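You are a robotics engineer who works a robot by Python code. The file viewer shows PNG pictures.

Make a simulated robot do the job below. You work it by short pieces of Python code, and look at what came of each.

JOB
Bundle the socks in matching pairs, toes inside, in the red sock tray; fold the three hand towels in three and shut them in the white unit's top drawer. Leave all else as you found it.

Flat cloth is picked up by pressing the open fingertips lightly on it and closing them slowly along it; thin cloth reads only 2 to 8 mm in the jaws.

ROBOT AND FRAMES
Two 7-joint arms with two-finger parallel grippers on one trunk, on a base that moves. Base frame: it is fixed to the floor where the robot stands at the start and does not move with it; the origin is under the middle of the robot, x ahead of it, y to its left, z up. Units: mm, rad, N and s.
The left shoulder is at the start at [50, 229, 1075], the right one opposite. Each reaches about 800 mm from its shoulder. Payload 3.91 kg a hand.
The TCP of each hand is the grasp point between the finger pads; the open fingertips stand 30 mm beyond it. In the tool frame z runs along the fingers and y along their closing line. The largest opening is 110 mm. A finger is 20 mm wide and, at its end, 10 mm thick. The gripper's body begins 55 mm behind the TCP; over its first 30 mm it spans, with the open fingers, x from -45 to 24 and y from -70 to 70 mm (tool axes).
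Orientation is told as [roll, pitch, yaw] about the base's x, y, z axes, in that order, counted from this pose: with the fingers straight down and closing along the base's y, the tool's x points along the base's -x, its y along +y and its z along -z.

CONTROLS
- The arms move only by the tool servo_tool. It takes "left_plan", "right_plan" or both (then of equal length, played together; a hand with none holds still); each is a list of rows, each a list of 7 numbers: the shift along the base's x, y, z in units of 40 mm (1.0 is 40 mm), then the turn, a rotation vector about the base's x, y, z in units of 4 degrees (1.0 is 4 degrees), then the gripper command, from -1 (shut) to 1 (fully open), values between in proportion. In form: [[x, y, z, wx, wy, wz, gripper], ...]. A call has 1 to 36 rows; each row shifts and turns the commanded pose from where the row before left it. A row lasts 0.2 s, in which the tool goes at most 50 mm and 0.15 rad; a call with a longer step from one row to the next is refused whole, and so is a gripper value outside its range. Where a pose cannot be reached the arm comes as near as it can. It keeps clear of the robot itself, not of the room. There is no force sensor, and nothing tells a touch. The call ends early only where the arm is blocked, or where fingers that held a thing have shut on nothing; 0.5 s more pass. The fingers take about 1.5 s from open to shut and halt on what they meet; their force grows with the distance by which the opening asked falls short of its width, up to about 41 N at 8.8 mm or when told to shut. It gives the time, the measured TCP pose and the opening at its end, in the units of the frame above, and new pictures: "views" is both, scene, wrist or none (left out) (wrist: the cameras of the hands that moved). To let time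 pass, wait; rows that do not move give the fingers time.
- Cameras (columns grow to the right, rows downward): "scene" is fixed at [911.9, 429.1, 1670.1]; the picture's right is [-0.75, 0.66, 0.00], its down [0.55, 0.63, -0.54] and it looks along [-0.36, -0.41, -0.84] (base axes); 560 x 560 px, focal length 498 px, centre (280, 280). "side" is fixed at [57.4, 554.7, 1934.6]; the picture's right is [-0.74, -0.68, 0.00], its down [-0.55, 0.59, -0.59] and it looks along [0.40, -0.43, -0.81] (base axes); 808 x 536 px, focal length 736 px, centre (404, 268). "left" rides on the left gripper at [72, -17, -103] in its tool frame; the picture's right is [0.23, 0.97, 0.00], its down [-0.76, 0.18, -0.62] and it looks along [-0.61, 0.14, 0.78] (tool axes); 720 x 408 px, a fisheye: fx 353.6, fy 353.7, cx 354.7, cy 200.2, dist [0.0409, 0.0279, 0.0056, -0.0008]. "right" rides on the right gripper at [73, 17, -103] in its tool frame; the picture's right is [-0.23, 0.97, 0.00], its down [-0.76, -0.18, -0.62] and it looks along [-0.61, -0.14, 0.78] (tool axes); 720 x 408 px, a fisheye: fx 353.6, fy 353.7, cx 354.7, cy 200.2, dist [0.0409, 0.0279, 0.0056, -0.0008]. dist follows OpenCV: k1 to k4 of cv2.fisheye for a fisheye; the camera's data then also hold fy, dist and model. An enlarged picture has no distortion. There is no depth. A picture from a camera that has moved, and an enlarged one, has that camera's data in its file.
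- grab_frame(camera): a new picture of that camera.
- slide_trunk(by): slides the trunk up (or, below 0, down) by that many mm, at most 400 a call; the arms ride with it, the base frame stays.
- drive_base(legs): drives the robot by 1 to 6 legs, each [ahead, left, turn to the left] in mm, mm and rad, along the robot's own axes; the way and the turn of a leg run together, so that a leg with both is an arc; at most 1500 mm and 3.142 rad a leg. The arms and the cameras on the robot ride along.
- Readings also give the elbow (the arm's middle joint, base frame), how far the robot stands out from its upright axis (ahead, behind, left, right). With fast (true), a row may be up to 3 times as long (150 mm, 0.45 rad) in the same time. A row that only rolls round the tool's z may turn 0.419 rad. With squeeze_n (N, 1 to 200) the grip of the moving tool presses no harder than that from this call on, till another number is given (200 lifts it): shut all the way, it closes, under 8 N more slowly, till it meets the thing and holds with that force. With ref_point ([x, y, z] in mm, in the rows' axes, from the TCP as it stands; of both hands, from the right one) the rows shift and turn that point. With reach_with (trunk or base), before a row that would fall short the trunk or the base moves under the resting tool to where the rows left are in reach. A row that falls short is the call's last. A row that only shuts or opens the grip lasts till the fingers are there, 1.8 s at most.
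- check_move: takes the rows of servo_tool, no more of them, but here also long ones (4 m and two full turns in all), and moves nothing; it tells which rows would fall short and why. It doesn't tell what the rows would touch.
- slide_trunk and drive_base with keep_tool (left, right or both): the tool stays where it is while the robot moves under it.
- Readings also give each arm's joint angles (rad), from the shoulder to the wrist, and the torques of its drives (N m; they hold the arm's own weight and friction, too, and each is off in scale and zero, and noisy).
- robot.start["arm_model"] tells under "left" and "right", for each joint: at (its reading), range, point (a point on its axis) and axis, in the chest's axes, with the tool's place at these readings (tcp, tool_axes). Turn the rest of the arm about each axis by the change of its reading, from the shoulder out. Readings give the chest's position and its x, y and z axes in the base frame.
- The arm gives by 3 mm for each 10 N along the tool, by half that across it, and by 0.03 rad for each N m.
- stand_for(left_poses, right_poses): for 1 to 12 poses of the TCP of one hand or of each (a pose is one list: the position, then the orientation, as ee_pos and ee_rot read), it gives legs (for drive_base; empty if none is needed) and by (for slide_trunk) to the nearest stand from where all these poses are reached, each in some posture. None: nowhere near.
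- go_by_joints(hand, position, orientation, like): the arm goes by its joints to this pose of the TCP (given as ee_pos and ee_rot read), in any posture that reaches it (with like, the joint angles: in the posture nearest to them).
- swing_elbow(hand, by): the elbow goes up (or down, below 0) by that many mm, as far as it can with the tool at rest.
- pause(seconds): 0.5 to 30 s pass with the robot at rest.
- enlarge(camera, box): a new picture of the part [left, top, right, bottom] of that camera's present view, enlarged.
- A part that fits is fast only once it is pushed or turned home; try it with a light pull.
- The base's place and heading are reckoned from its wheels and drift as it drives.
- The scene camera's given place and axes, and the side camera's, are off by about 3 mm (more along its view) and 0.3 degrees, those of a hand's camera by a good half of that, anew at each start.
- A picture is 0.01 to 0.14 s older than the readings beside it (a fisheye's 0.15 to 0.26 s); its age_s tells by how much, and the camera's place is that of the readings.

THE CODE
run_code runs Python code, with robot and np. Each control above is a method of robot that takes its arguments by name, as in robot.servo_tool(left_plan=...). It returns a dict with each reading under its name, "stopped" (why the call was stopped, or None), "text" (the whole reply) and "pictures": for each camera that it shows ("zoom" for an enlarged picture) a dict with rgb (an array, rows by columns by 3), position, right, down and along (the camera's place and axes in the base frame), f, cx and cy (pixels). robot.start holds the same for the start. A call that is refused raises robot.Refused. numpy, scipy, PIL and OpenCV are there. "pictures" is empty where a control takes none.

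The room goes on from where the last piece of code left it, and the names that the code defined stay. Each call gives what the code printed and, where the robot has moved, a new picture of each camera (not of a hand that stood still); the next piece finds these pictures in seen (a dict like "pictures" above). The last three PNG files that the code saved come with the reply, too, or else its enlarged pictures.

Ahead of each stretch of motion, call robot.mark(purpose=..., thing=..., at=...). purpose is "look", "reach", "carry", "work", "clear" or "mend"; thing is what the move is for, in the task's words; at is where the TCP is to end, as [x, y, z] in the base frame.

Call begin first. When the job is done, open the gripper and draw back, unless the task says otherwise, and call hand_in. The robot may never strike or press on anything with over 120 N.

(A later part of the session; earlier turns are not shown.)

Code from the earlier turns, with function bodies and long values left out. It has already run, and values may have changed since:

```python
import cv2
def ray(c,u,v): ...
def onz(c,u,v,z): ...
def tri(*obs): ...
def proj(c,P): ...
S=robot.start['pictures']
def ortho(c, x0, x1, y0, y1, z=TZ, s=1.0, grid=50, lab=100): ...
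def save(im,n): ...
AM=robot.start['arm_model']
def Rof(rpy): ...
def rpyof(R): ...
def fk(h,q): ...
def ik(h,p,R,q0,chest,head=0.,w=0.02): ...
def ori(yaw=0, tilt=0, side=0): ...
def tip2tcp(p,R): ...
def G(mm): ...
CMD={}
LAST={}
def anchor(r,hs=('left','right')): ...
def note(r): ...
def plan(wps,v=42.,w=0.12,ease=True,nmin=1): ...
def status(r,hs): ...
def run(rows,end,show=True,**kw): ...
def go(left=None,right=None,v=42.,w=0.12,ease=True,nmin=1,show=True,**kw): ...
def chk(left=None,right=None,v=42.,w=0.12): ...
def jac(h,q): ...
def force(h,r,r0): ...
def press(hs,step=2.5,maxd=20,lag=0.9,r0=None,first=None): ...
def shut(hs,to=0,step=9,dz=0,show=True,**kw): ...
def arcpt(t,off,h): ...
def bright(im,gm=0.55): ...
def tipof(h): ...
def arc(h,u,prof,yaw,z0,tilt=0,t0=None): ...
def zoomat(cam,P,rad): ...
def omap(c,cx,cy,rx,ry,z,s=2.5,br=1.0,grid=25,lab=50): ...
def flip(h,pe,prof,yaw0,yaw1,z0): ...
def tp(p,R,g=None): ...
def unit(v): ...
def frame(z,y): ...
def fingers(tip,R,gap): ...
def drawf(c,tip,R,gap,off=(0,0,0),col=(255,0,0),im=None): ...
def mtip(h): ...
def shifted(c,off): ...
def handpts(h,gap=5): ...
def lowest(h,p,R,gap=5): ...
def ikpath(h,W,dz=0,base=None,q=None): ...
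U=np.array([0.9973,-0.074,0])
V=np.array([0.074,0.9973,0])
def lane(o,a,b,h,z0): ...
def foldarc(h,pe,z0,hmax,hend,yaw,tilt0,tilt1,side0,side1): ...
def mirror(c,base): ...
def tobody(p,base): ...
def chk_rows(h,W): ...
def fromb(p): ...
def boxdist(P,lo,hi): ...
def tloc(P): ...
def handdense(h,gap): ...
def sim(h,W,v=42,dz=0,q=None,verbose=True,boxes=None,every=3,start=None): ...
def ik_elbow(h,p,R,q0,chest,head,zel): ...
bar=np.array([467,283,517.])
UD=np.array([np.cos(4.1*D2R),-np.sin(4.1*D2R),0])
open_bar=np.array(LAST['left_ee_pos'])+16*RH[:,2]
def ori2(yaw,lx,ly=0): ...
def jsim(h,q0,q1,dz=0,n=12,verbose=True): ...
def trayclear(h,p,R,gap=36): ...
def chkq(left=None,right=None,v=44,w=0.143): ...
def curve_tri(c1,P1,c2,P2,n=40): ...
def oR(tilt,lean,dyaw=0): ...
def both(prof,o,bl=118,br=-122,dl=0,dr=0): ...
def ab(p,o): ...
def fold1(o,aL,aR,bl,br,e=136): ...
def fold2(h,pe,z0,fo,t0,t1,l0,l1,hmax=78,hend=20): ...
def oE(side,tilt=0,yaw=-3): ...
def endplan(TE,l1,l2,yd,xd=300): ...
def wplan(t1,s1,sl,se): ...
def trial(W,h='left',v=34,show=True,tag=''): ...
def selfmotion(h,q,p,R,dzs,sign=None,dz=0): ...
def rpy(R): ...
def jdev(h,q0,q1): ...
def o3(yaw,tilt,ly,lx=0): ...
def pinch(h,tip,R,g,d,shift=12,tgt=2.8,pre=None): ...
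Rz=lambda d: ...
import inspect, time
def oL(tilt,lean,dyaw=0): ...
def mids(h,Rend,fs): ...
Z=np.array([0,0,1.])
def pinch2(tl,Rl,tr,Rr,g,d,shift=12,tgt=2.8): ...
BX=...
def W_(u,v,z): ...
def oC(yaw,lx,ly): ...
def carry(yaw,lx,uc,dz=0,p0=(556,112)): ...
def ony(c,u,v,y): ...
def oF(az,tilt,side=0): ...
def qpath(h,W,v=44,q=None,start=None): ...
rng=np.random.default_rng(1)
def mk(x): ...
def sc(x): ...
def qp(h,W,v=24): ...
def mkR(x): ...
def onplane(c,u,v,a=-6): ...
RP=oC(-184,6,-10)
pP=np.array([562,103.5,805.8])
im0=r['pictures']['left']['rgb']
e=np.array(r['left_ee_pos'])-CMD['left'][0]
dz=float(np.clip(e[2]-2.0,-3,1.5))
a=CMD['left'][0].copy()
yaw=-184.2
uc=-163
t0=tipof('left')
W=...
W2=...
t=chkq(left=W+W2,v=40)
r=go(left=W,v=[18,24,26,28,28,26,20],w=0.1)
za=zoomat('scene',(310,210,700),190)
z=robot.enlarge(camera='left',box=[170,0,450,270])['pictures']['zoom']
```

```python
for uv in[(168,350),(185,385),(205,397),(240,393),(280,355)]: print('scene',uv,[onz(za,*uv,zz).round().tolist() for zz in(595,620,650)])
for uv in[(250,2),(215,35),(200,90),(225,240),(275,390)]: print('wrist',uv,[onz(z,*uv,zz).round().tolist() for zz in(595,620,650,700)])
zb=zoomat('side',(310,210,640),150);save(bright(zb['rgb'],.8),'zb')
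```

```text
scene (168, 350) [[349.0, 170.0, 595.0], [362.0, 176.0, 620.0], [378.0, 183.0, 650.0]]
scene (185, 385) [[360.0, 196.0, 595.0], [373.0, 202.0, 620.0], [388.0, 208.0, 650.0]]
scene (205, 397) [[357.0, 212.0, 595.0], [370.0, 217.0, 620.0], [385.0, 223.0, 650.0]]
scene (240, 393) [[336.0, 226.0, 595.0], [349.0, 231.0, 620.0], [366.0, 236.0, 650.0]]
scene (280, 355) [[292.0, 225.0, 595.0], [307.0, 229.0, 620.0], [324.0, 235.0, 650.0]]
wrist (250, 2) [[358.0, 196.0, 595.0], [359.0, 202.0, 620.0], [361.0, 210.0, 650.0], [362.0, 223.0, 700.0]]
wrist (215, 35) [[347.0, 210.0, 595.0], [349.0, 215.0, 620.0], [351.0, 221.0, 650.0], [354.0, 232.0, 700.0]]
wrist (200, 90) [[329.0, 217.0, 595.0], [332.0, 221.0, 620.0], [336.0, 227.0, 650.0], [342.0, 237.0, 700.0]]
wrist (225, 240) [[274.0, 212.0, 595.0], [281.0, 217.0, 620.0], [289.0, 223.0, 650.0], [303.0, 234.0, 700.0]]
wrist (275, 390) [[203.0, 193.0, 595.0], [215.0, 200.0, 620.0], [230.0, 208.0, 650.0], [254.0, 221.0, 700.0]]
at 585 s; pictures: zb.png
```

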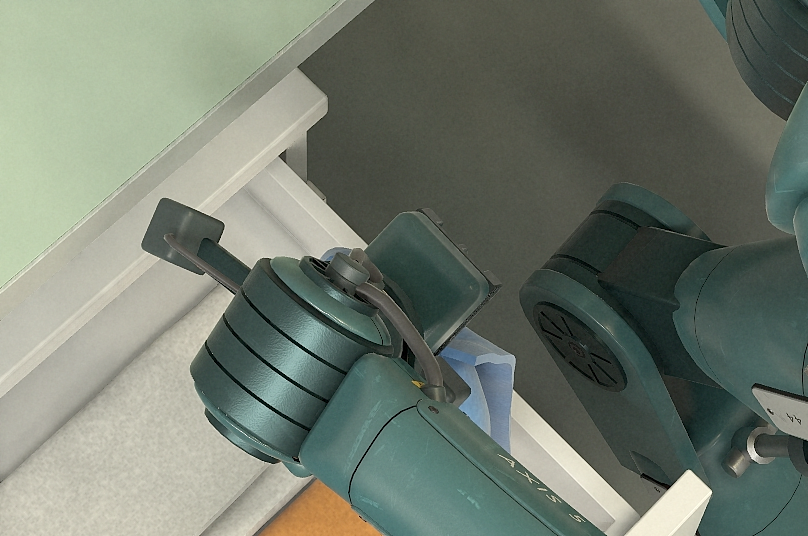

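```python
uc=-161
W2=[tp(W_(uc,190,772),oC(yaw,6,-26)),tp(W_(uc,183,745),oC(yaw,6,-25)),tp(W_(uc,217,712),oC(yaw,6,-24)),tp(W_(uc,283,650),oC(yaw,6,-22)),tp(W_(uc,348,589),oC(yaw,6,-20)),tp(W_(uc,386,558),oC(yaw,6,-19)),tp(W_(uc,397,537),oC(yaw,6,-17))]
print(sim('left',W2,v=18,verbose=False,boxes=BX))
t=chkq(left=W2,v=18);print(t)
if 'every row' in t:
    r=go(left=W2,v=[18,14,16,18,20,18,14],w=0.1,views='both')
    cl=r['pictures']['left']
    save(omap(cl,320,300,130,220,518,s=2.2,br=.8),'ma')
    za=zoomat('scene',(300,300,520),200);save(bright(za['rgb'],.8),'za')
```

```text
worst {'table': 76, 'utop': 120, 'wL': 35, 'wR': 172, 'front': 27} err 0.0 elbow ymin 284
[ 2.56  2.49 -2.54  1.17 -1.92  1.3  -0.91]
every row is in reach
left pos [312.2 416.6 564.5] err [-1.27 -0.21 -1.03] rot err [ 0.6  -0.19  0.28] gap 8.4 q [0.83, 1.38, -2.4, 1.19, 0.27, 0.55, -1.7] elb [ 276.  377. 1031.] tq [2.9, 11.18, -0.27, -2.04, -0.01, 0.02, 0.04]
t 590.3 chest [143.0, -145.3, 1089.4] stopped None
at 590 s; pictures: scene, left, side, ma.png, za.png
```

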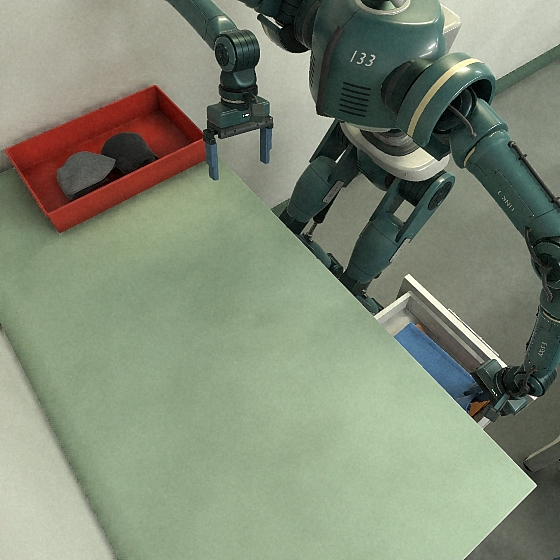

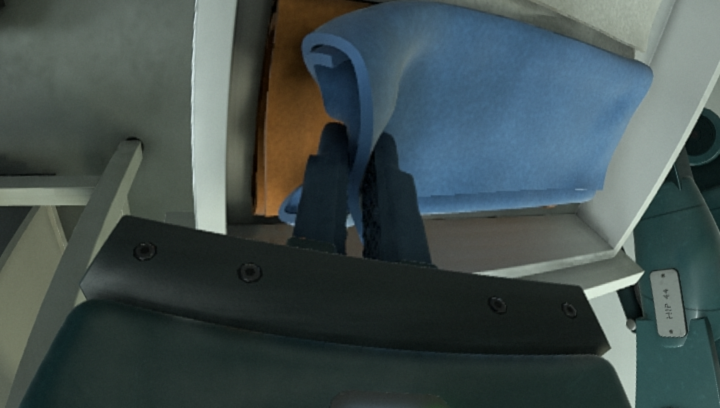

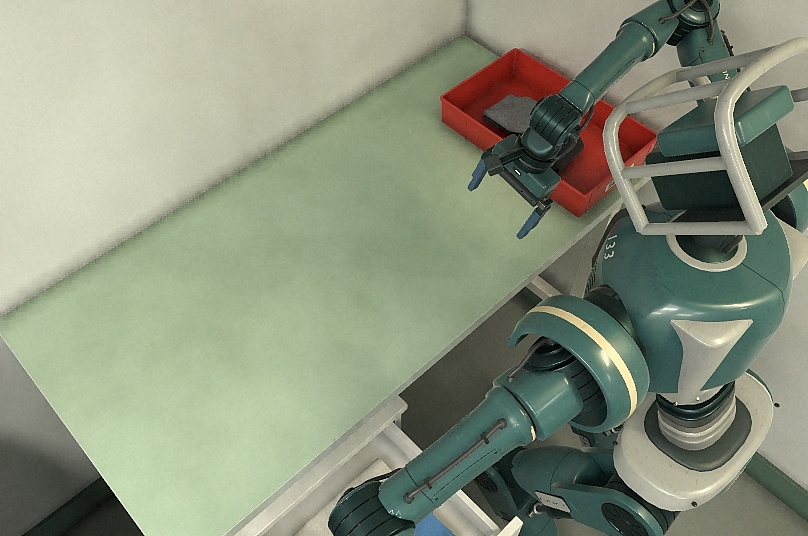

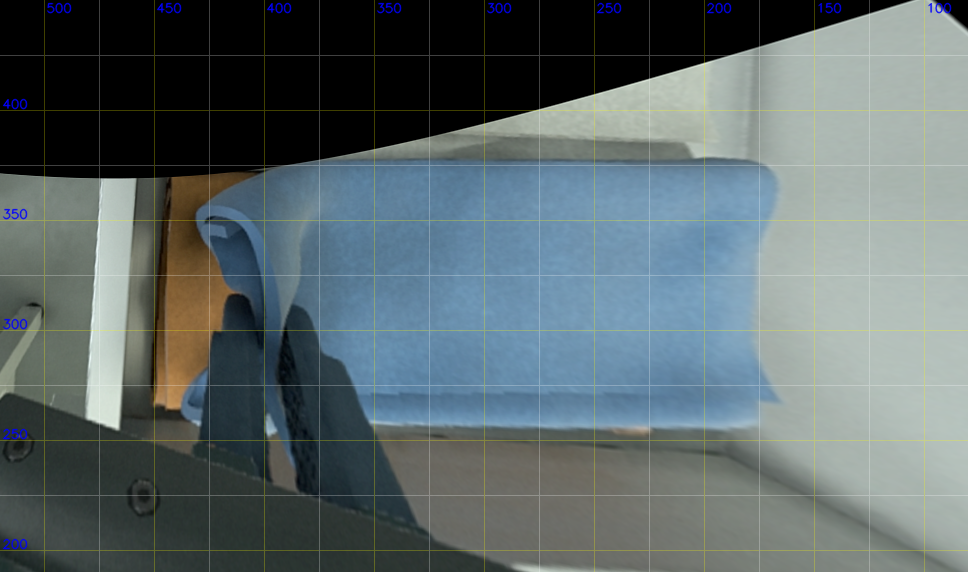

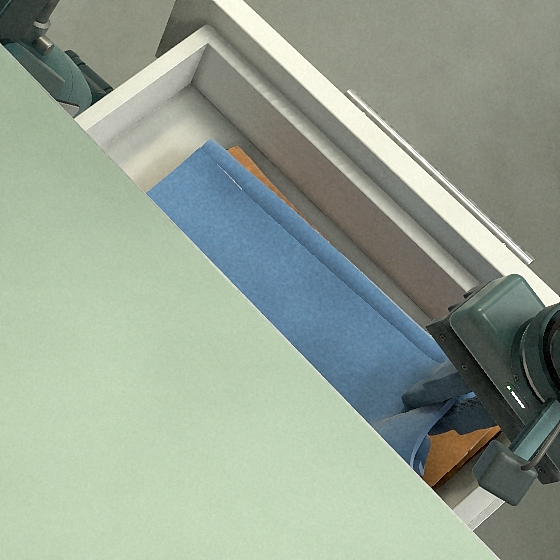

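```python
print(tloc(open_bar),tloc(bar) if np.shape(bar)==(3,) else bar,UD)
BX2=dict(BX);BX2['bar']=([-318,205,508],[-270,380,526]);BX2['front']=([-274,95,470],[-237,490,582])
t0=tipof('left')
W1=[tp(t0+V*3+Z*3,oC(yaw,6,-15),G(24)),tp(t0+V*22+Z*4,oC(yaw,6,-11),G(24)),tp(t0+V*22+Z*38-U*4,oC(yaw,9,-10),G(24)),tp(t0+V*4+Z*80-U*30,oC(yaw,15,-8),G(20))]
for lx,ly in((40,0),(35,-8),(45,-10)):
    RD=oC(yaw,lx,ly)
    W3=[tp(W_(-285,345,622),oC(yaw,lx-10,ly-3),G(6)),tp(W_(-312,305,582),RD,G(0)),tp(W_(-292,293,557),RD,G(0))]
    W4=[tp(W_(28,293,557),RD,G(0))]
    print(lx,ly);sim('left',W1+W3,v=26,every=3,boxes=BX2)
    q=sim('left',W1+W3+W4,v=26,verbose=False,boxes={k:BX[k] for k in('table','utop')});print(q)
    print(chkq(left=W1+W3+W4,v=34))
```

```text
[-309.04  282.48  516.89] [ -1.   283.72 517.  ] [ 1.   -0.07  0.  ]
40 0
3 [312.76 430.   577.94] [0.92, 1.61, -2.33, 1.38, -0.01, 0.39, -1.58] 0.1 [ 229.03  388.95 1076.51] {'table': 99, 'utop': 157, 'wL': 26, 'wR': 260, 'front': 60, 'bar': 110}
6 [264.48 403.68 618.51] [1.22, 1.97, -2.53, 1.65, -0.04, 0.28, -1.85] 0.0 [ 125.57  377.03 1111.78] {'table': 159, 'utop': 238, 'wL': 78, 'wR': 246, 'front': 35, 'bar': 102}
9 [193.66 369.28 621.72] [0.57, 1.65, -2.54, 1.64, 1.31, 0.87, -2.97] 15.6 [ 213.36  389.73 1092.58] {'table': 254, 'utop': 307, 'wL': 119, 'wR': 219, 'front': 37, 'bar': 90}
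12 [158.7  325.62 579.48] [-1.12, 1.16, -0.76, 1.35, 1.11, 1.08, -2.97] 29.6 [ 117.27  366.54 1017.6 ] {'table': 317, 'utop': 340, 'wL': 155, 'wR': 175, 'front': 30, 'bar': 47}
14 [177.47 313.82 557.  ] [-1.12, 1.06, -0.59, 1.33, 0.99, 0.94, -2.97] 27.6 [  94.13  354.31 1004.68] {'table': 304, 'utop': 321, 'wL': 149, 'wR': 149, 'front': 10, 'bar': 25}
worst {'table': 99, 'utop': 123, 'wL': 14, 'wR': 149, 'front': 10, 'bar': 25} err 29.6 elbow ymin 354
worst {'table': 28, 'utop': 20} err 29.5 elbow ymin 244
[-0.51  1.15 -0.45  1.62 -0.54 -0.23 -1.42]
left hand would fall short: row 7, 8, 9, 10, 19 (row 7: joint 3, 7 at its end (1 is at the shoulder); short by 25.0 mm and 0.052 rad; another posture of the arm reaches the last pose; with reach_with the robot looks for a place from which the rows are in reach)
35 -8
3 [312.96 430.04 577.16] [0.93, 1.6, -2.33, 1.37, -0.01, 0.39, -1.58] 0.1 [ 229.95  388.86 1075.77] {'table': 99, 'utop': 157, 'wL': 25, 'wR': 260, 'front': 60, 'bar': 109}
6 [265.24 403.81 618.72] [1.16, 1.93, -2.49, 1.63, -0.03, 0.32, -1.82] 0.0 [ 138.82  380.38 1113.42] {'table': 155, 'utop': 237, 'wL': 78, 'wR': 249, 'front': 35, 'bar': 103}
9 [193.07 368.85 621.83] [0.63, 1.69, -2.54, 1.64, 1.2, 0.78, -2.95] 0.1 [ 205.76  389.49 1101.49] {'table': 240, 'utop': 307, 'wL': 119, 'wR': 220, 'front': 36, 'bar': 89}
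12 [158.76 325.43 579.2 ] [-1.12, 1.27, -0.79, 1.41, 1.11, 0.99, -2.97] 16.2 [ 145.02  377.09 1031.11] {'table': 303, 'utop': 339, 'wL': 151, 'wR': 175, 'front': 29, 'bar': 46}
14 [177.47 313.82 557.  ] [-1.12, 1.19, -0.65, 1.41, 1.03, 0.85, -2.97] 14.1 [ 126.62  370.12 1020.51] {'table': 288, 'utop': 320, 'wL': 131, 'wR': 157, 'front': 9, 'bar': 24}
worst {'table': 99, 'utop': 123, 'wL': 14, 'wR': 157, 'front': 9, 'bar': 24} err 16.2 elbow ymin 370
worst {'table': 27, 'utop': 16} err 15.9 elbow ymin 361
[-0.44  1.22 -0.5   1.55  1.03 -0.04 -2.9 ]
left hand would fall short: row 8, 9, 10 (row 8: joint 3, 7 at its end (1 is at the shoulder); short by 15.0 mm and 0.035 rad; another posture of the arm reaches the last pose; with reach_with the robot looks for a place from which the rows are in reach)
45 -10
3 [312.8  430.01 577.78] [0.92, 1.61, -2.33, 1.38, -0.01, 0.39, -1.58] 0.1 [ 229.23  388.93 1076.35] {'table': 99, 'utop': 157, 'wL': 26, 'wR': 260, 'front': 60, 'bar': 110}
6 [264.85 403.35 617.96] [1.17, 1.92, -2.54, 1.61, 0.17, 0.36, -2.03] 0.2 [ 140.06  380.83 1111.23] {'table': 161, 'utop': 237, 'wL': 78, 'wR': 249, 'front': 34, 'bar': 102}
9 [193.45 369.26 621.55] [0.21, 1.53, -2.31, 1.5, 1.32, 1.13, -2.97] 2.9 [ 227.45  387.8  1058.83] {'table': 262, 'utop': 306, 'wL': 117, 'wR': 220, 'front': 34, 'bar': 88}
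12 [158.71 325.58 579.41] [-1.12, 1.1, -0.7, 1.25, 0.96, 1.13, -2.97] 10.0 [ 102.73  359.36 1010.01] {'table': 317, 'utop': 339, 'wL': 151, 'wR': 176, 'front': 29, 'bar': 45}
14 [177.47 313.82 557.  ] [-1.12, 1.02, -0.54, 1.26, 0.86, 0.99, -2.97] 6.2 [ 84.58 348.49 999.77] {'table': 313, 'utop': 320, 'wL': 131, 'wR': 157, 'front': 10, 'bar': 23}
worst {'table': 99, 'utop': 123, 'wL': 14, 'wR': 157, 'front': 10, 'bar': 23} err 10.2 elbow ymin 348
worst {'table': 38, 'utop': 18} err 10.5 elbow ymin 350
[-0.49  1.15 -0.48  1.47  0.78  0.2  -2.75]
left hand would fall short: row 8, 9, 10 (row 8: joint 1, 7 at its end (1 is at the shoulder); short by 11.0 mm and 0.035 rad; another posture of the arm reaches the last pose; with reach_with the robot looks for a place from which the rows are in reach)
at 590 s; pictures: scene, side
```

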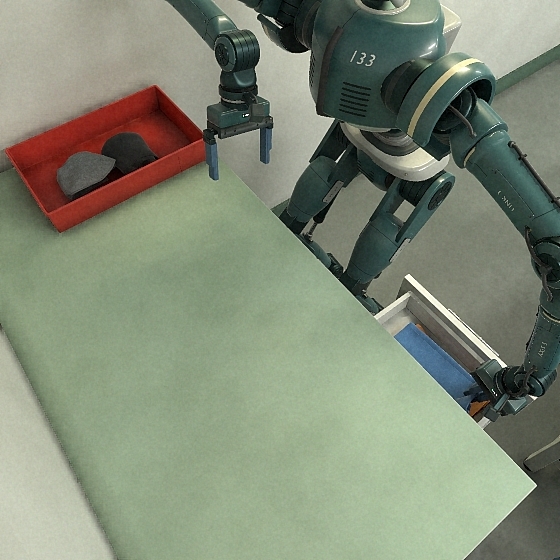

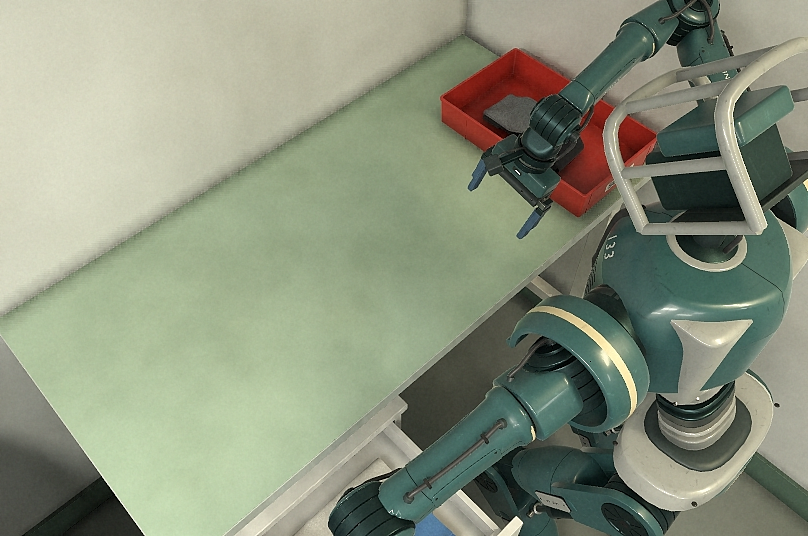

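```python
def mkD(x):
    y1,l1,m1,y2,l2,m2,l3,m3,vv=x
    W3=[tp(W_(-283,(410+vv)/2,622),oC(y1,l1,m1),G(6)),tp(W_(-314,vv+8,584),oC(y2,l2,m2),G(0)),tp(W_(-294,vv,558),oC(y2,l2,m2),G(0))]
    W4=[tp(W_(-140,vv,558),oC(y2,l3,m3)),tp(W_(28,vv,558),oC(y2,l3,m3))]
    return W3,W4
def scD(x):
    W3,W4=mkD(x);W=W1+W3+W4
    rows,end,path=plan({'left':W},34,0.13);P,Rs,g=path['left'];q=np.array(LAST['left_joint angles'])
    ch=np.array(LAST['chest position']);hd=LAST['robot x, y, heading'][2];Q=[];E=0;C=1e9;lo,hi=np.array(AM['left']['range']).T
    for i in range(1,len(P)):
        R=Rs[i].as_matrix();HP=tloc(handdense('left',0)@R.T+P[i])
        C=min(C,boxdist(HP,*map(np.array,BX['table'])).min(),boxdist(HP[HP[:,2]>583],*map(np.array,BX['utop'])).min()+15)
    if C<25: return -99,None
    for i in range(1,len(P)):
        q,e1,e2,el=ik('left',P[i],Rs[i].as_matrix(),q,ch,hd);Q.append(q);E=max(E,e1+100*e2)
    Q=np.array(Q);m=np.minimum(Q-lo,hi-Q).min();dq=np.abs(np.diff(Q,axis=0)).max()
    return min(m,.3)*3-E*.1-max(0,dq-.25)*2-0.02*len(Q)+min(C,45)*.01,(round(m,2),round(E,1),round(dq,2),len(Q),round(C),Q[len(Q)//2],Q[-1])
res=[];t0_=time.time()
while time.time()-t0_<55:
    y2=rng.choice([-184,-160,-135,-110,-94,-210,-240,-274]);x=np.r_[(y2-184)/2,rng.uniform([0,-25]),0,0][:1]
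    x=np.r_[(y2-184)/2+rng.uniform(-10,10),rng.uniform(5,30),rng.uniform(-25,10),y2,rng.uniform(12,45),rng.uniform(-25,15),rng.uniform(35,52),rng.uniform(-20,15),rng.uniform(285,320)]
    s,i=scD(x)
    if i: res.append((s,i,x))
print(len(res))
for s,i,x in sorted(res,key=lambda a:-a[0])[:8]: print(round(s,2),i,x.round())
```

```text
114
-0.14 (np.float64(0.03), np.float64(0.1), np.float64(0.26), 27, 35, array([ 0.5 ,  1.57, -2.54,  1.58,  1.19,  0.86, -1.59]), array([ 0.72,  1.23, -2.21,  1.41,  1.67,  0.8 , -1.57])) [-138.   18.  -15.  -94.   22.  -17.   51.   -9.  301.]
-0.14 (np.float64(0.03), np.float64(0.1), np.float64(0.22), 25, 28, array([ 0.52,  1.56, -2.54,  1.57,  1.12,  0.81, -1.66]), array([ 0.86,  1.29, -2.19,  1.66,  2.42,  0.61, -2.58])) [-145.   17.  -21. -110.   18.  -19.   38.    5.  296.]
-0.16 (np.float64(0.03), np.float64(0.1), np.float64(0.22), 29, 34, array([ 0.53,  1.59, -2.54,  1.59,  1.2 ,  0.77, -1.53]), array([ 0.72,  1.22, -2.17,  1.57,  2.25,  0.89, -2.09])) [-145.   16.  -19.  -94.   18.  -13.   50.    9.  316.]
-0.19 (np.float64(0.03), np.float64(0.1), np.float64(0.25), 28, 29, array([ 0.24,  1.35, -2.52,  1.47,  1.48,  1.3 , -1.71]), array([ 0.85,  1.29, -2.24,  1.44,  1.45,  0.54, -1.36])) [-133.   18.  -15.  -94.   40.  -13.   41.  -13.  294.]
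-0.19 (np.float64(0.03), np.float64(0.1), np.float64(0.28), 26, 31, array([ 0.59,  1.59, -2.54,  1.65,  1.16,  0.62, -1.61]), array([ 0.81,  1.27, -2.21,  1.61,  2.19,  0.68, -2.35])) [-149.   19.  -20. -110.   12.  -16.   44.    2.  298.]
-0.23 (np.float64(0.03), np.float64(0.1), np.float64(0.25), 28, 26, array([ 0.36,  1.47, -2.53,  1.54,  1.44,  1.07, -1.69]), array([ 0.96,  1.27, -2.37,  1.32,  1.14,  0.56, -0.98])) [-136.   26.  -25.  -94.   25.   -6.   37.  -17.  318.]
-0.29 (np.float64(0.03), np.float64(0.1), np.float64(0.27), 29, 26, array([ 0.28,  1.4 , -2.52,  1.66,  1.72,  1.24, -2.02]), array([ 0.86,  1.33, -2.16,  1.55,  1.77,  0.35, -1.68])) [-145.   22.  -24.  -94.   32.    9.   35.   -8.  294.]
-0.33 (np.float64(0.03), np.float64(0.1), np.float64(0.32), 26, 26, array([ 0.36,  1.41, -2.53,  1.43,  1.22,  1.08, -1.63]), array([ 0.88,  1.32, -2.17,  1.65,  2.46,  0.49, -2.63])) [-154.    8.  -14. -110.   26.  -23.   35.    3.  302.]
at 590 s; pictures: none, as the robot has not moved
```

```python
t=chkq(left=W1,v=14);print(t)
robot.mark(purpose='clear',thing='blue hand towel',at=W1[-1][0].round().tolist())
r=go(left=W1,v=[1.6,7,14,20],w=0.1,ease=False,views='both')
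time.sleep(1)
cl=r['pictures']['left']
za=zoomat('scene',(300,320,520),200);save(bright(za['rgb'],.8),'za')
zb=zoomat('side',(400,280,520),200);save(bright(zb['rgb'],.8),'zb')
z=robot.enlarge(camera='left',box=[190,0,660,220])['pictures']['zoom'];save(bright(z['rgb'],.8),'z1')
```

```text
every row is in reach
left pos [277.6 418.5 644.9] err [-1.23 -0.28 -0.8 ] rot err [ 0.46 -0.34  0.06] gap 21.2 q [0.87, 1.81, -2.27, 1.61, 0.22, 0.3, -1.94] elb [ 182.  387. 1117.] tq [-0.77, 9.79, 1.06, -1.2, 0.09, 0.32, -0.04]
t 592.9 chest [143.1, -145.1, 1089.6] stopped None
at 593 s; pictures: scene, left, side, za.png, zb.png, z1.png
```

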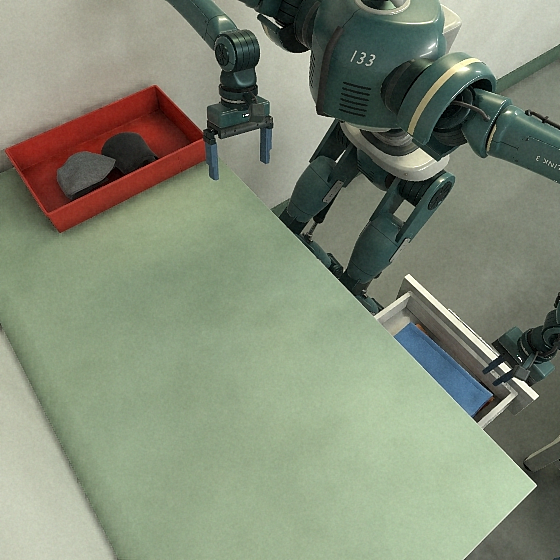

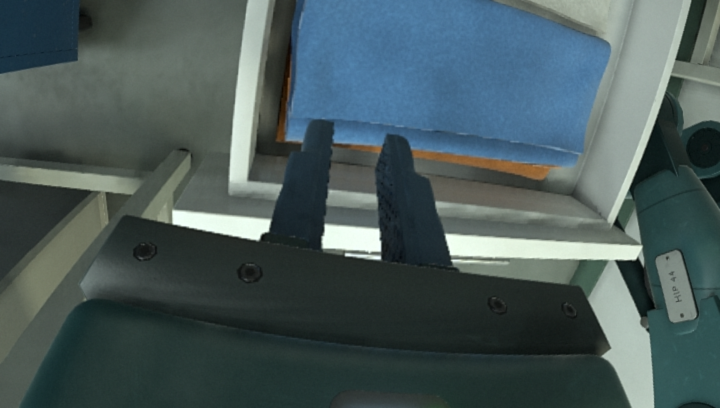

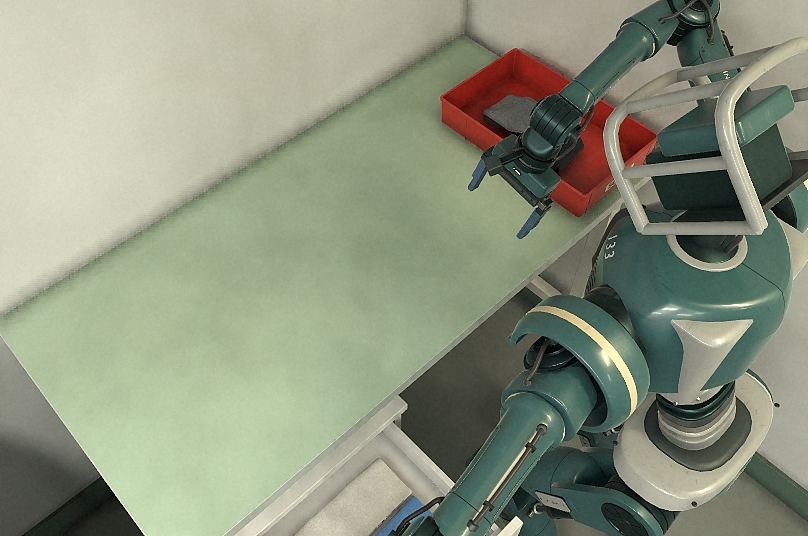

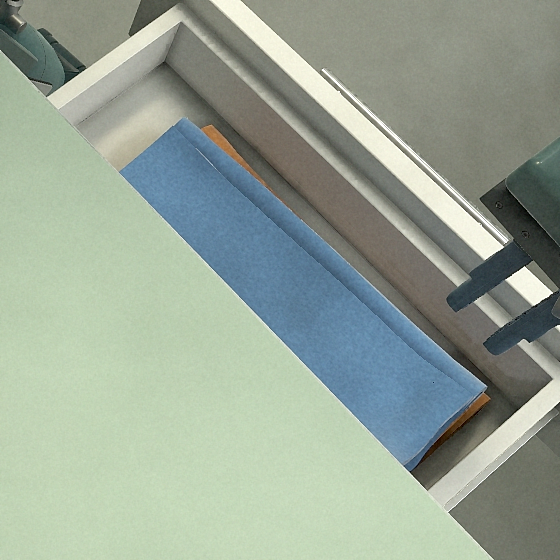

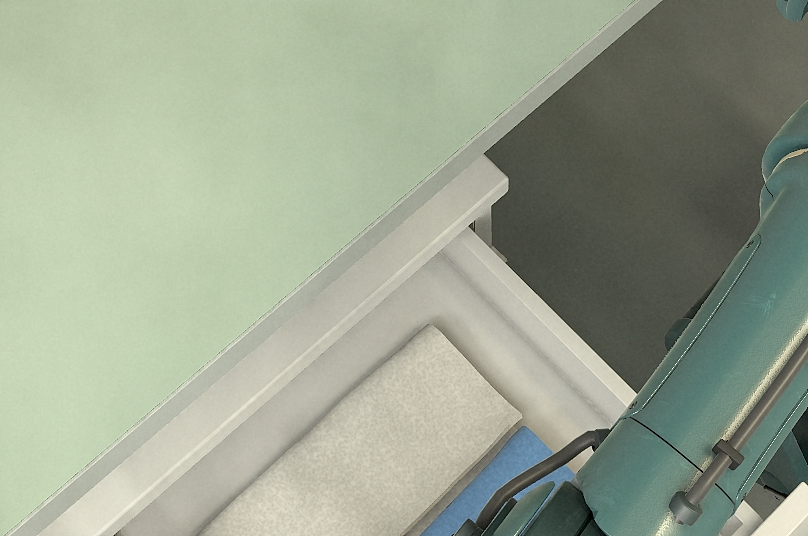

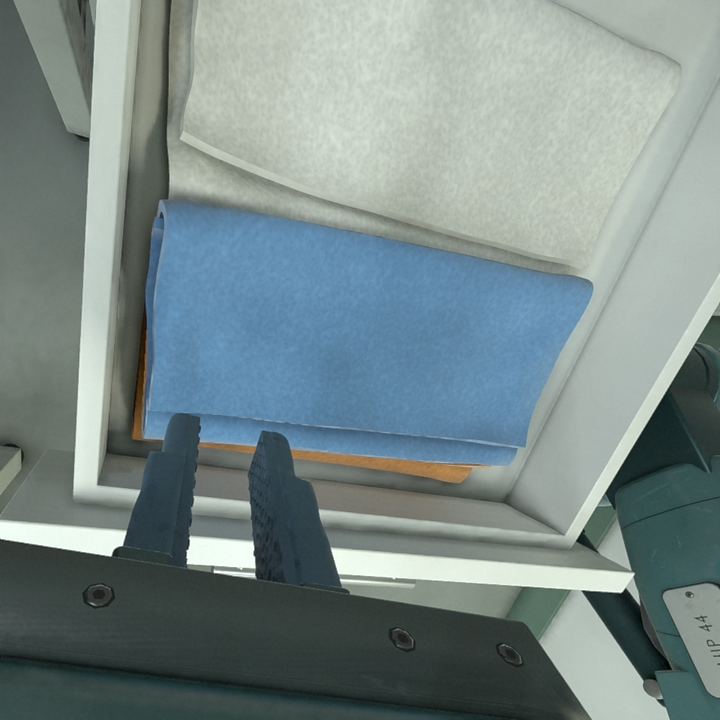

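```python
zbL=dict(zb);zbL['position']=zb['position']+[4,-6,0]
print('blue ridge',tri((z,592,283),(zbL,525,427)),'white far corner',tri((z,680,68),(zbL,430,324)))
for uv in[(5,541),(200,566),(420,580),(628,592)]: print('outer',tloc(onz(z,*uv,580)))
for uv in[(5,520),(200,537),(420,555),(633,573)]: print('inner',tloc(onz(z,*uv,580)))
x=[-142,18,-18,-100,20,-17,47,-5,298]
W3,W4=mkD(x);W4[-1]=tp(W_(16,298,558),W4[-1][1])
sim('left',W3,v=30,every=2,boxes=BX2)
sim('left',W3+W4,v=30,every=3,boxes={k:BX[k] for k in('table','utop')})
print(chkq(left=W3+W4,v=30,w=0.13))
```

```text
blue ridge (array([373.71, 180.13, 526.31]), [2.1, 2.1]) white far corner (array([479.96, 165.7 , 511.4 ]), [3.2, 3.2])
outer [-262.23  485.65  580.  ]
outer [-269.39  392.19  580.  ]
outer [-269.93  255.97  580.  ]
outer [-269.6    82.91  580.  ]
inner [-251.29  485.42  580.  ]
inner [-252.25  395.    580.  ]
inner [-252.86  263.36  580.  ]
inner [-254.11   90.19  580.  ]
2 [259.85 406.41 618.96] [0.86, 1.82, -2.33, 1.6, 0.29, 0.37, -1.88] 0.0 [ 177.5   386.63 1120.45] {'table': 156, 'utop': 239, 'wL': 78, 'wR': 251, 'front': 32, 'bar': 100}
4 [225.7  393.99 620.71] [0.89, 1.83, -2.45, 1.59, 0.42, 0.47, -1.81] 0.0 [ 171.95  385.99 1120.31] {'table': 194, 'utop': 269, 'wL': 89, 'wR': 239, 'front': 32, 'bar': 89}
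6 [199.62 380.51 621.66] [0.84, 1.79, -2.54, 1.57, 0.62, 0.6, -1.78] 0.1 [ 181.9   387.58 1114.87] {'table': 231, 'utop': 295, 'wL': 104, 'wR': 228, 'front': 35, 'bar': 89}
8 [182.11 366.81 620.68] [0.69, 1.72, -2.54, 1.57, 0.85, 0.71, -1.74] 0.0 [ 200.92  389.43 1104.76] {'table': 258, 'utop': 312, 'wL': 121, 'wR': 218, 'front': 38, 'bar': 89}
10 [167.16 352.1  611.46] [0.57, 1.62, -2.54, 1.58, 1.07, 0.79, -1.68] 0.0 [ 218.24  389.84 1085.28] {'table': 270, 'utop': 316, 'wL': 137, 'wR': 204, 'front': 37, 'bar': 80}
12 [157.78 336.43 594.79] [0.47, 1.52, -2.54, 1.58, 1.25, 0.87, -1.58] 0.0 [ 232.85  387.48 1057.25] {'table': 276, 'utop': 317, 'wL': 150, 'wR': 188, 'front': 31, 'bar': 63}
14 [166.87 322.33 568.65] [0.44, 1.42, -2.52, 1.55, 1.37, 0.87, -1.51] 0.0 [ 244.84  382.16 1029.4 ] {'table': 254, 'utop': 302, 'wL': 131, 'wR': 167, 'front': 18, 'bar': 37}
15 [175.85 318.95 558.  ] [0.45, 1.39, -2.51, 1.54, 1.39, 0.86, -1.51] 0.0 [ 249.    379.96 1021.38] {'table': 245, 'utop': 292, 'wL': 118, 'wR': 161, 'front': 9, 'bar': 26}
worst {'table': 140, 'utop': 226, 'wL': 72, 'wR': 161, 'front': 9, 'bar': 26} err 0.1 elbow ymin 380
3 [241.86 400.32 619.98] [0.88, 1.83, -2.39, 1.6, 0.36, 0.42, -1.85] 0.0 [ 173.98  386.17 1120.97] {'table': 175, 'utop': 255}
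6 [199.54 380.45 621.66] [0.84, 1.79, -2.54, 1.57, 0.62, 0.6, -1.78] 0.1 [ 182.02  387.59 1114.83] {'table': 231, 'utop': 296}
9 [174.1  359.53 617.03] [0.63, 1.67, -2.54, 1.58, 0.96, 0.75, -1.72] 0.0 [ 209.68  389.88 1096.44] {'table': 264, 'utop': 315}
12 [157.74 336.29 594.61] [0.47, 1.52, -2.54, 1.58, 1.25, 0.87, -1.58] 0.0 [ 232.96  387.45 1056.99] {'table': 276, 'utop': 317}
15 [198.82 315.63 556.26] [0.43, 1.37, -2.48, 1.55, 1.48, 0.92, -1.59] 0.0 [ 250.38  378.6  1016.37] {'table': 240, 'utop': 278}
18 [299.25 308.97 556.42] [0.44, 1.31, -2.36, 1.56, 1.71, 1.08, -1.79] 0.0 [260.65 372.34 999.32] {'table': 202, 'utop': 198}
21 [391.41 302.23 558.  ] [0.58, 1.31, -2.27, 1.57, 1.78, 0.96, -1.85] 0.0 [ 274.79  370.61 1002.68] {'table': 138, 'utop': 107}
24 [473.11 296.65 558.  ] [0.72, 1.29, -2.21, 1.53, 1.82, 0.75, -1.86] 0.0 [ 292.33  366.76 1004.59] {'table': 83, 'utop': 30}
25 [485.01 296.01 558.  ] [0.74, 1.28, -2.2, 1.52, 1.83, 0.72, -1.85] 0.0 [ 295.63  365.6  1003.89] {'table': 76, 'utop': 21}
worst {'table': 76, 'utop': 21} err 0.1 elbow ymin 366
every row is in reach
at 593 s; pictures: scene, side
```

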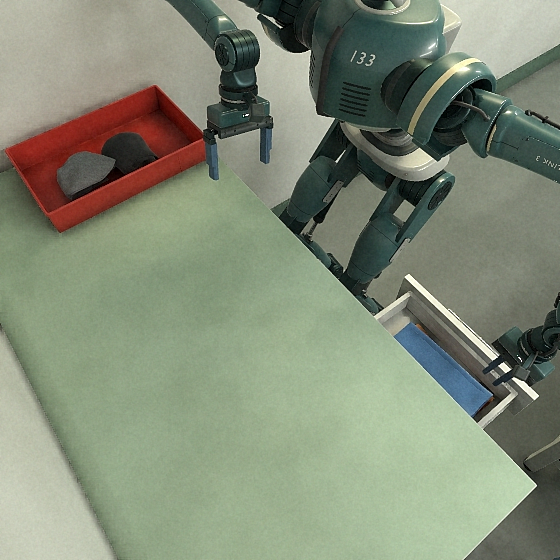

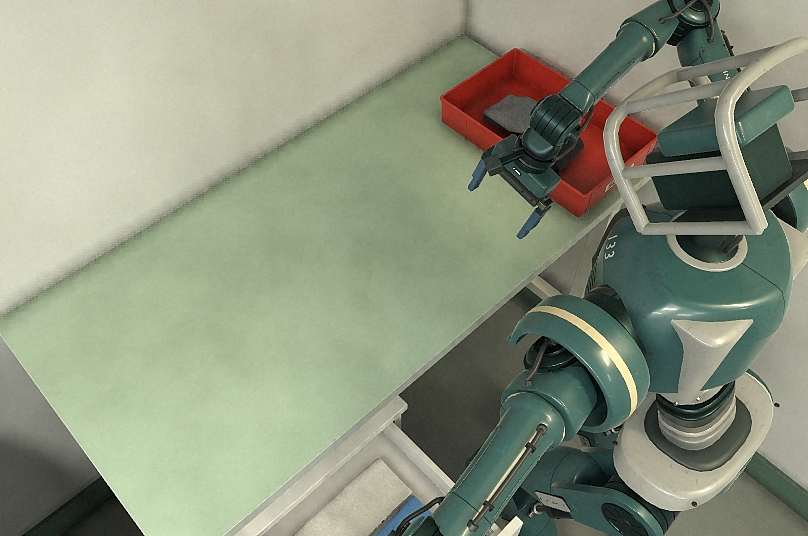

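```python
robot.mark(purpose='reach',thing="white unit's top drawer",at=W3[-1][0].round().tolist())
r=go(left=W3,v=28,w=0.13,show=False)
robot.mark(purpose='work',thing="white unit's top drawer",at=tip2tcp(W_(31,298,558),W4[-1][1]).round().tolist())
R2_=W3[-1][1];R3_=W4[-1][1]
W5=[tp(W_(-272,298,558),R2_),tp(W_(-130,298,558),oC(-100,40,-9)),tp(W_(-20,298,558),R3_),tp(W_(16,298,558),R3_)]
t=chkq(left=W5,v=24);print(t)
if 'every row' in t:
    r=go(left=W5,v=[10,24,24,13],w=0.1,views='both')
    zb=zoomat('side',(500,200,590),140);save(bright(zb['rgb'],.8),'zb')
    z=robot.enlarge(camera='left',box=[200,0,560,260])['pictures']['zoom'];save(bright(z['rgb'],.8),'z1')
```

```text
every row is in reach
left pos [462.1 300.1 577.3] err [-1.3  -0.14 -1.08] rot err [0.24 0.64 0.02] gap 0.0 q [0.44, 1.32, -1.8, 1.52, 1.77, 0.61, -1.9] elb [ 270.  371. 1000.] tq [3.13, 11.44, 1.68, -0.14, -0.24, 0.66, 0.02]
t 600.7 chest [143.2, -145.3, 1089.2] stopped None
at 601 s; pictures: scene, left, side, zb.png, z1.png
```

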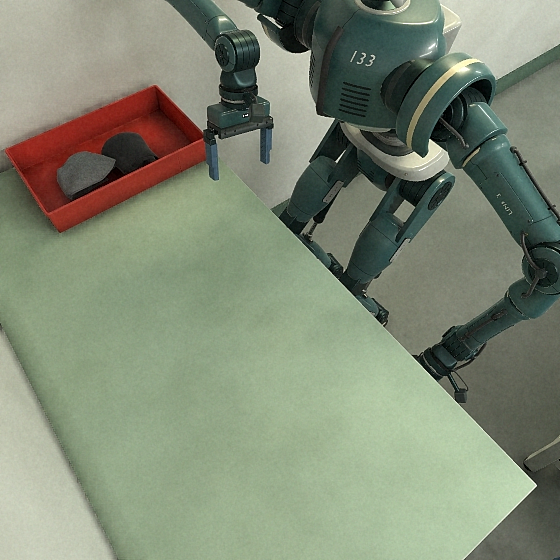

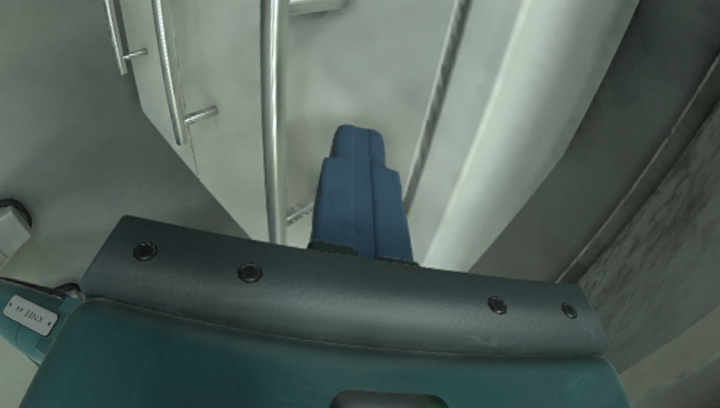

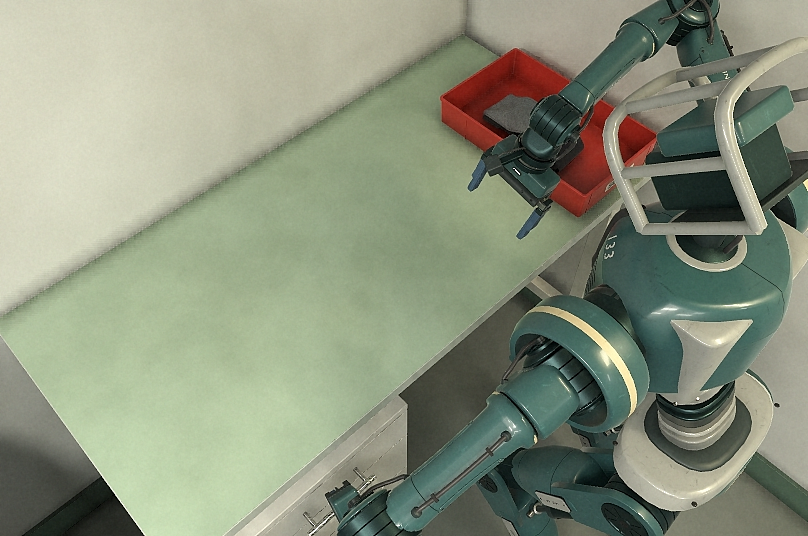

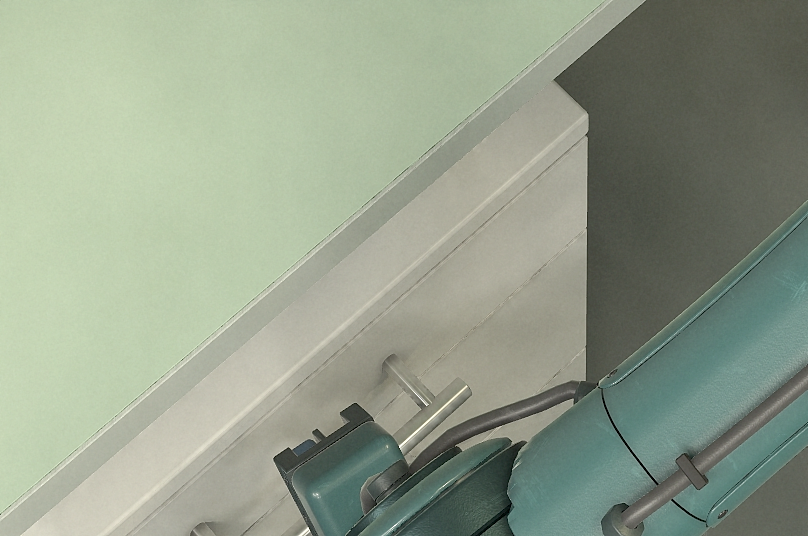

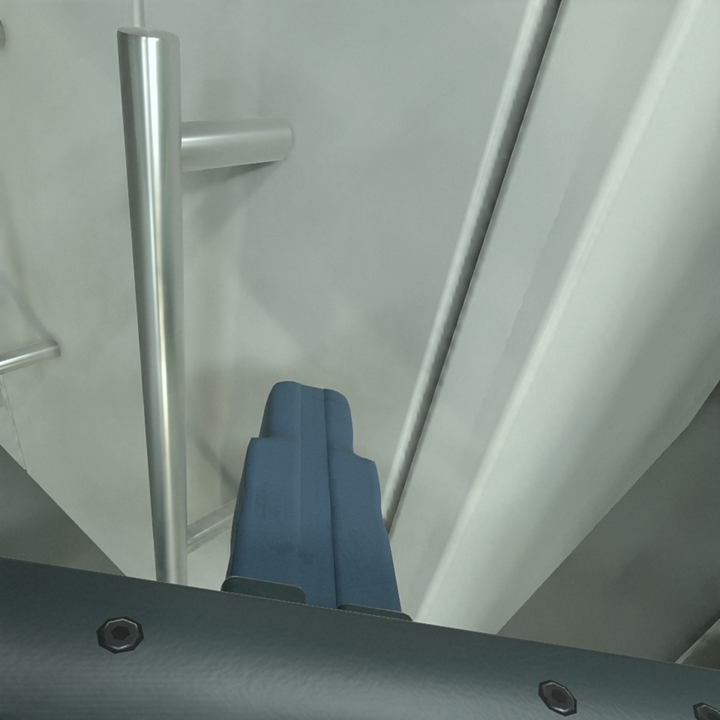

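```python
for uv in[(148,40),(152,150),(163,350),(172,570)]: print('bar',tloc(onz(z,*uv,517)))
print('bar end side now',onz(zb,462,390,517))
now=robot.grab_frame(camera='side')['pictures']['side']['rgb'];st=S['side']['rgb']
box=(slice(380,536),slice(270,440))
save(np.hstack([cv2.resize(bright(st[box],.8),None,fx=4,fy=4,interpolation=cv2.INTER_CUBIC),cv2.resize(bright(now[box],.8),None,fx=4,fy=4,interpolation=cv2.INTER_CUBIC)]),'cmp')
zc=robot.enlarge(camera='side',box=[340,385,440,475])['pictures']['zoom'];save(bright(zc['rgb'],1.1),'zc')
```

```text
bar [ -0.09 366.07 517.  ]
bar [ -0.25 347.42 517.  ]
bar [  0.55 299.79 517.  ]
bar [  0.71 208.1  517.  ]
bar end side now [456.89 207.86 517.  ]
at 601 s; pictures: cmp.png, zc.png
```

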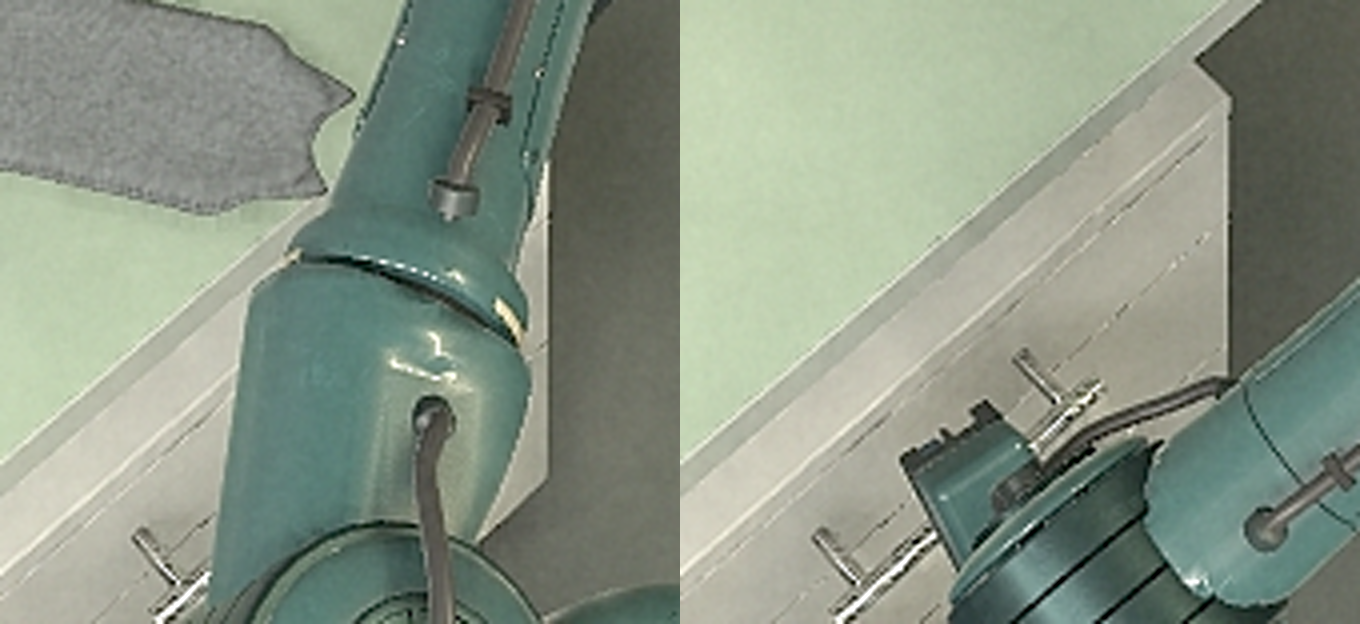

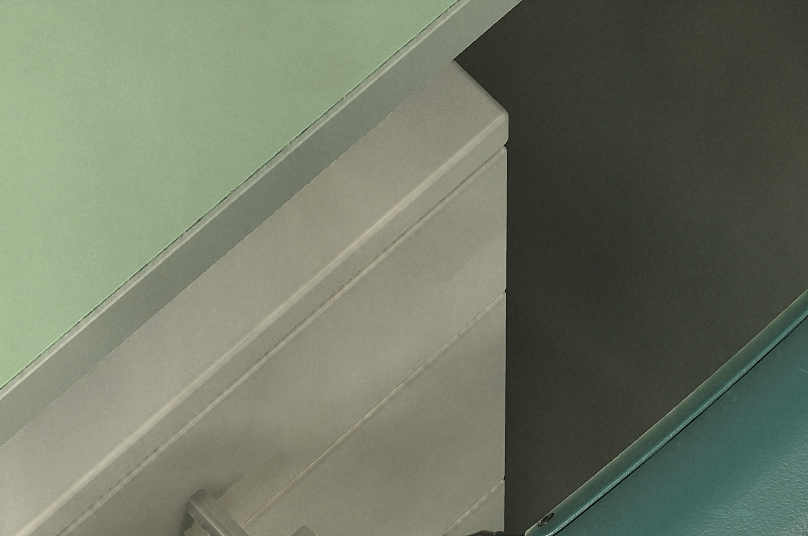

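```python
R3_=CMD['left'][1]
W=[tp(W_(-55,305,590),R3_,G(0)),tp(W_(-130,325,650),oC(-100,34,-8),G(70)),tp(W_(-160,335,690),oC(-100,26,-10),G(110))]
print(sim('left',W,v=28,verbose=False,boxes={'table':BX['table'],'unit':([-8,72,0],[560,505,530])}))
t=chkq(left=W,v=28);print(t)
if 'every row' in t:
    robot.mark(purpose='clear',thing="white unit's top drawer",at=W[-1][0].round().tolist())
    r=go(left=W,v=22,w=0.1)
    time.sleep(2)
    za=robot.enlarge(camera='scene',box=[0,75,215,245])['pictures']['zoom'];save(bright(za['rgb'],.6),'za')
    zb=robot.enlarge(camera='side',box=[450,60,630,200])['pictures']['zoom'];save(bright(zb['rgb'],.6),'zb')
    zc=robot.enlarge(camera='side',box=[230,385,450,536])['pictures']['zoom'];save(zc['rgb'],'zc')
```

```text
worst {'table': 80, 'unit': 25} err 0.0 elbow ymin 373
[ 0.15  1.95 -1.72  1.96  1.15  0.47 -1.34]
every row is in reach
left pos [299.1 351.3 716.1] err [-0.59 -0.79 -0.45] rot err [0.11 0.56 0.03] gap 110.0 q [0.19, 1.96, -1.74, 1.97, 1.12, 0.44, -1.32] elb [ 211.  374. 1185.] tq [0.44, 13.52, 0.58, -0.61, 0.02, 0.39, 0.02]
t 604.2 chest [143.2, -145.4, 1088.4] stopped None
at 604 s; pictures: scene, left, side, za.png, zb.png, zc.png
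```

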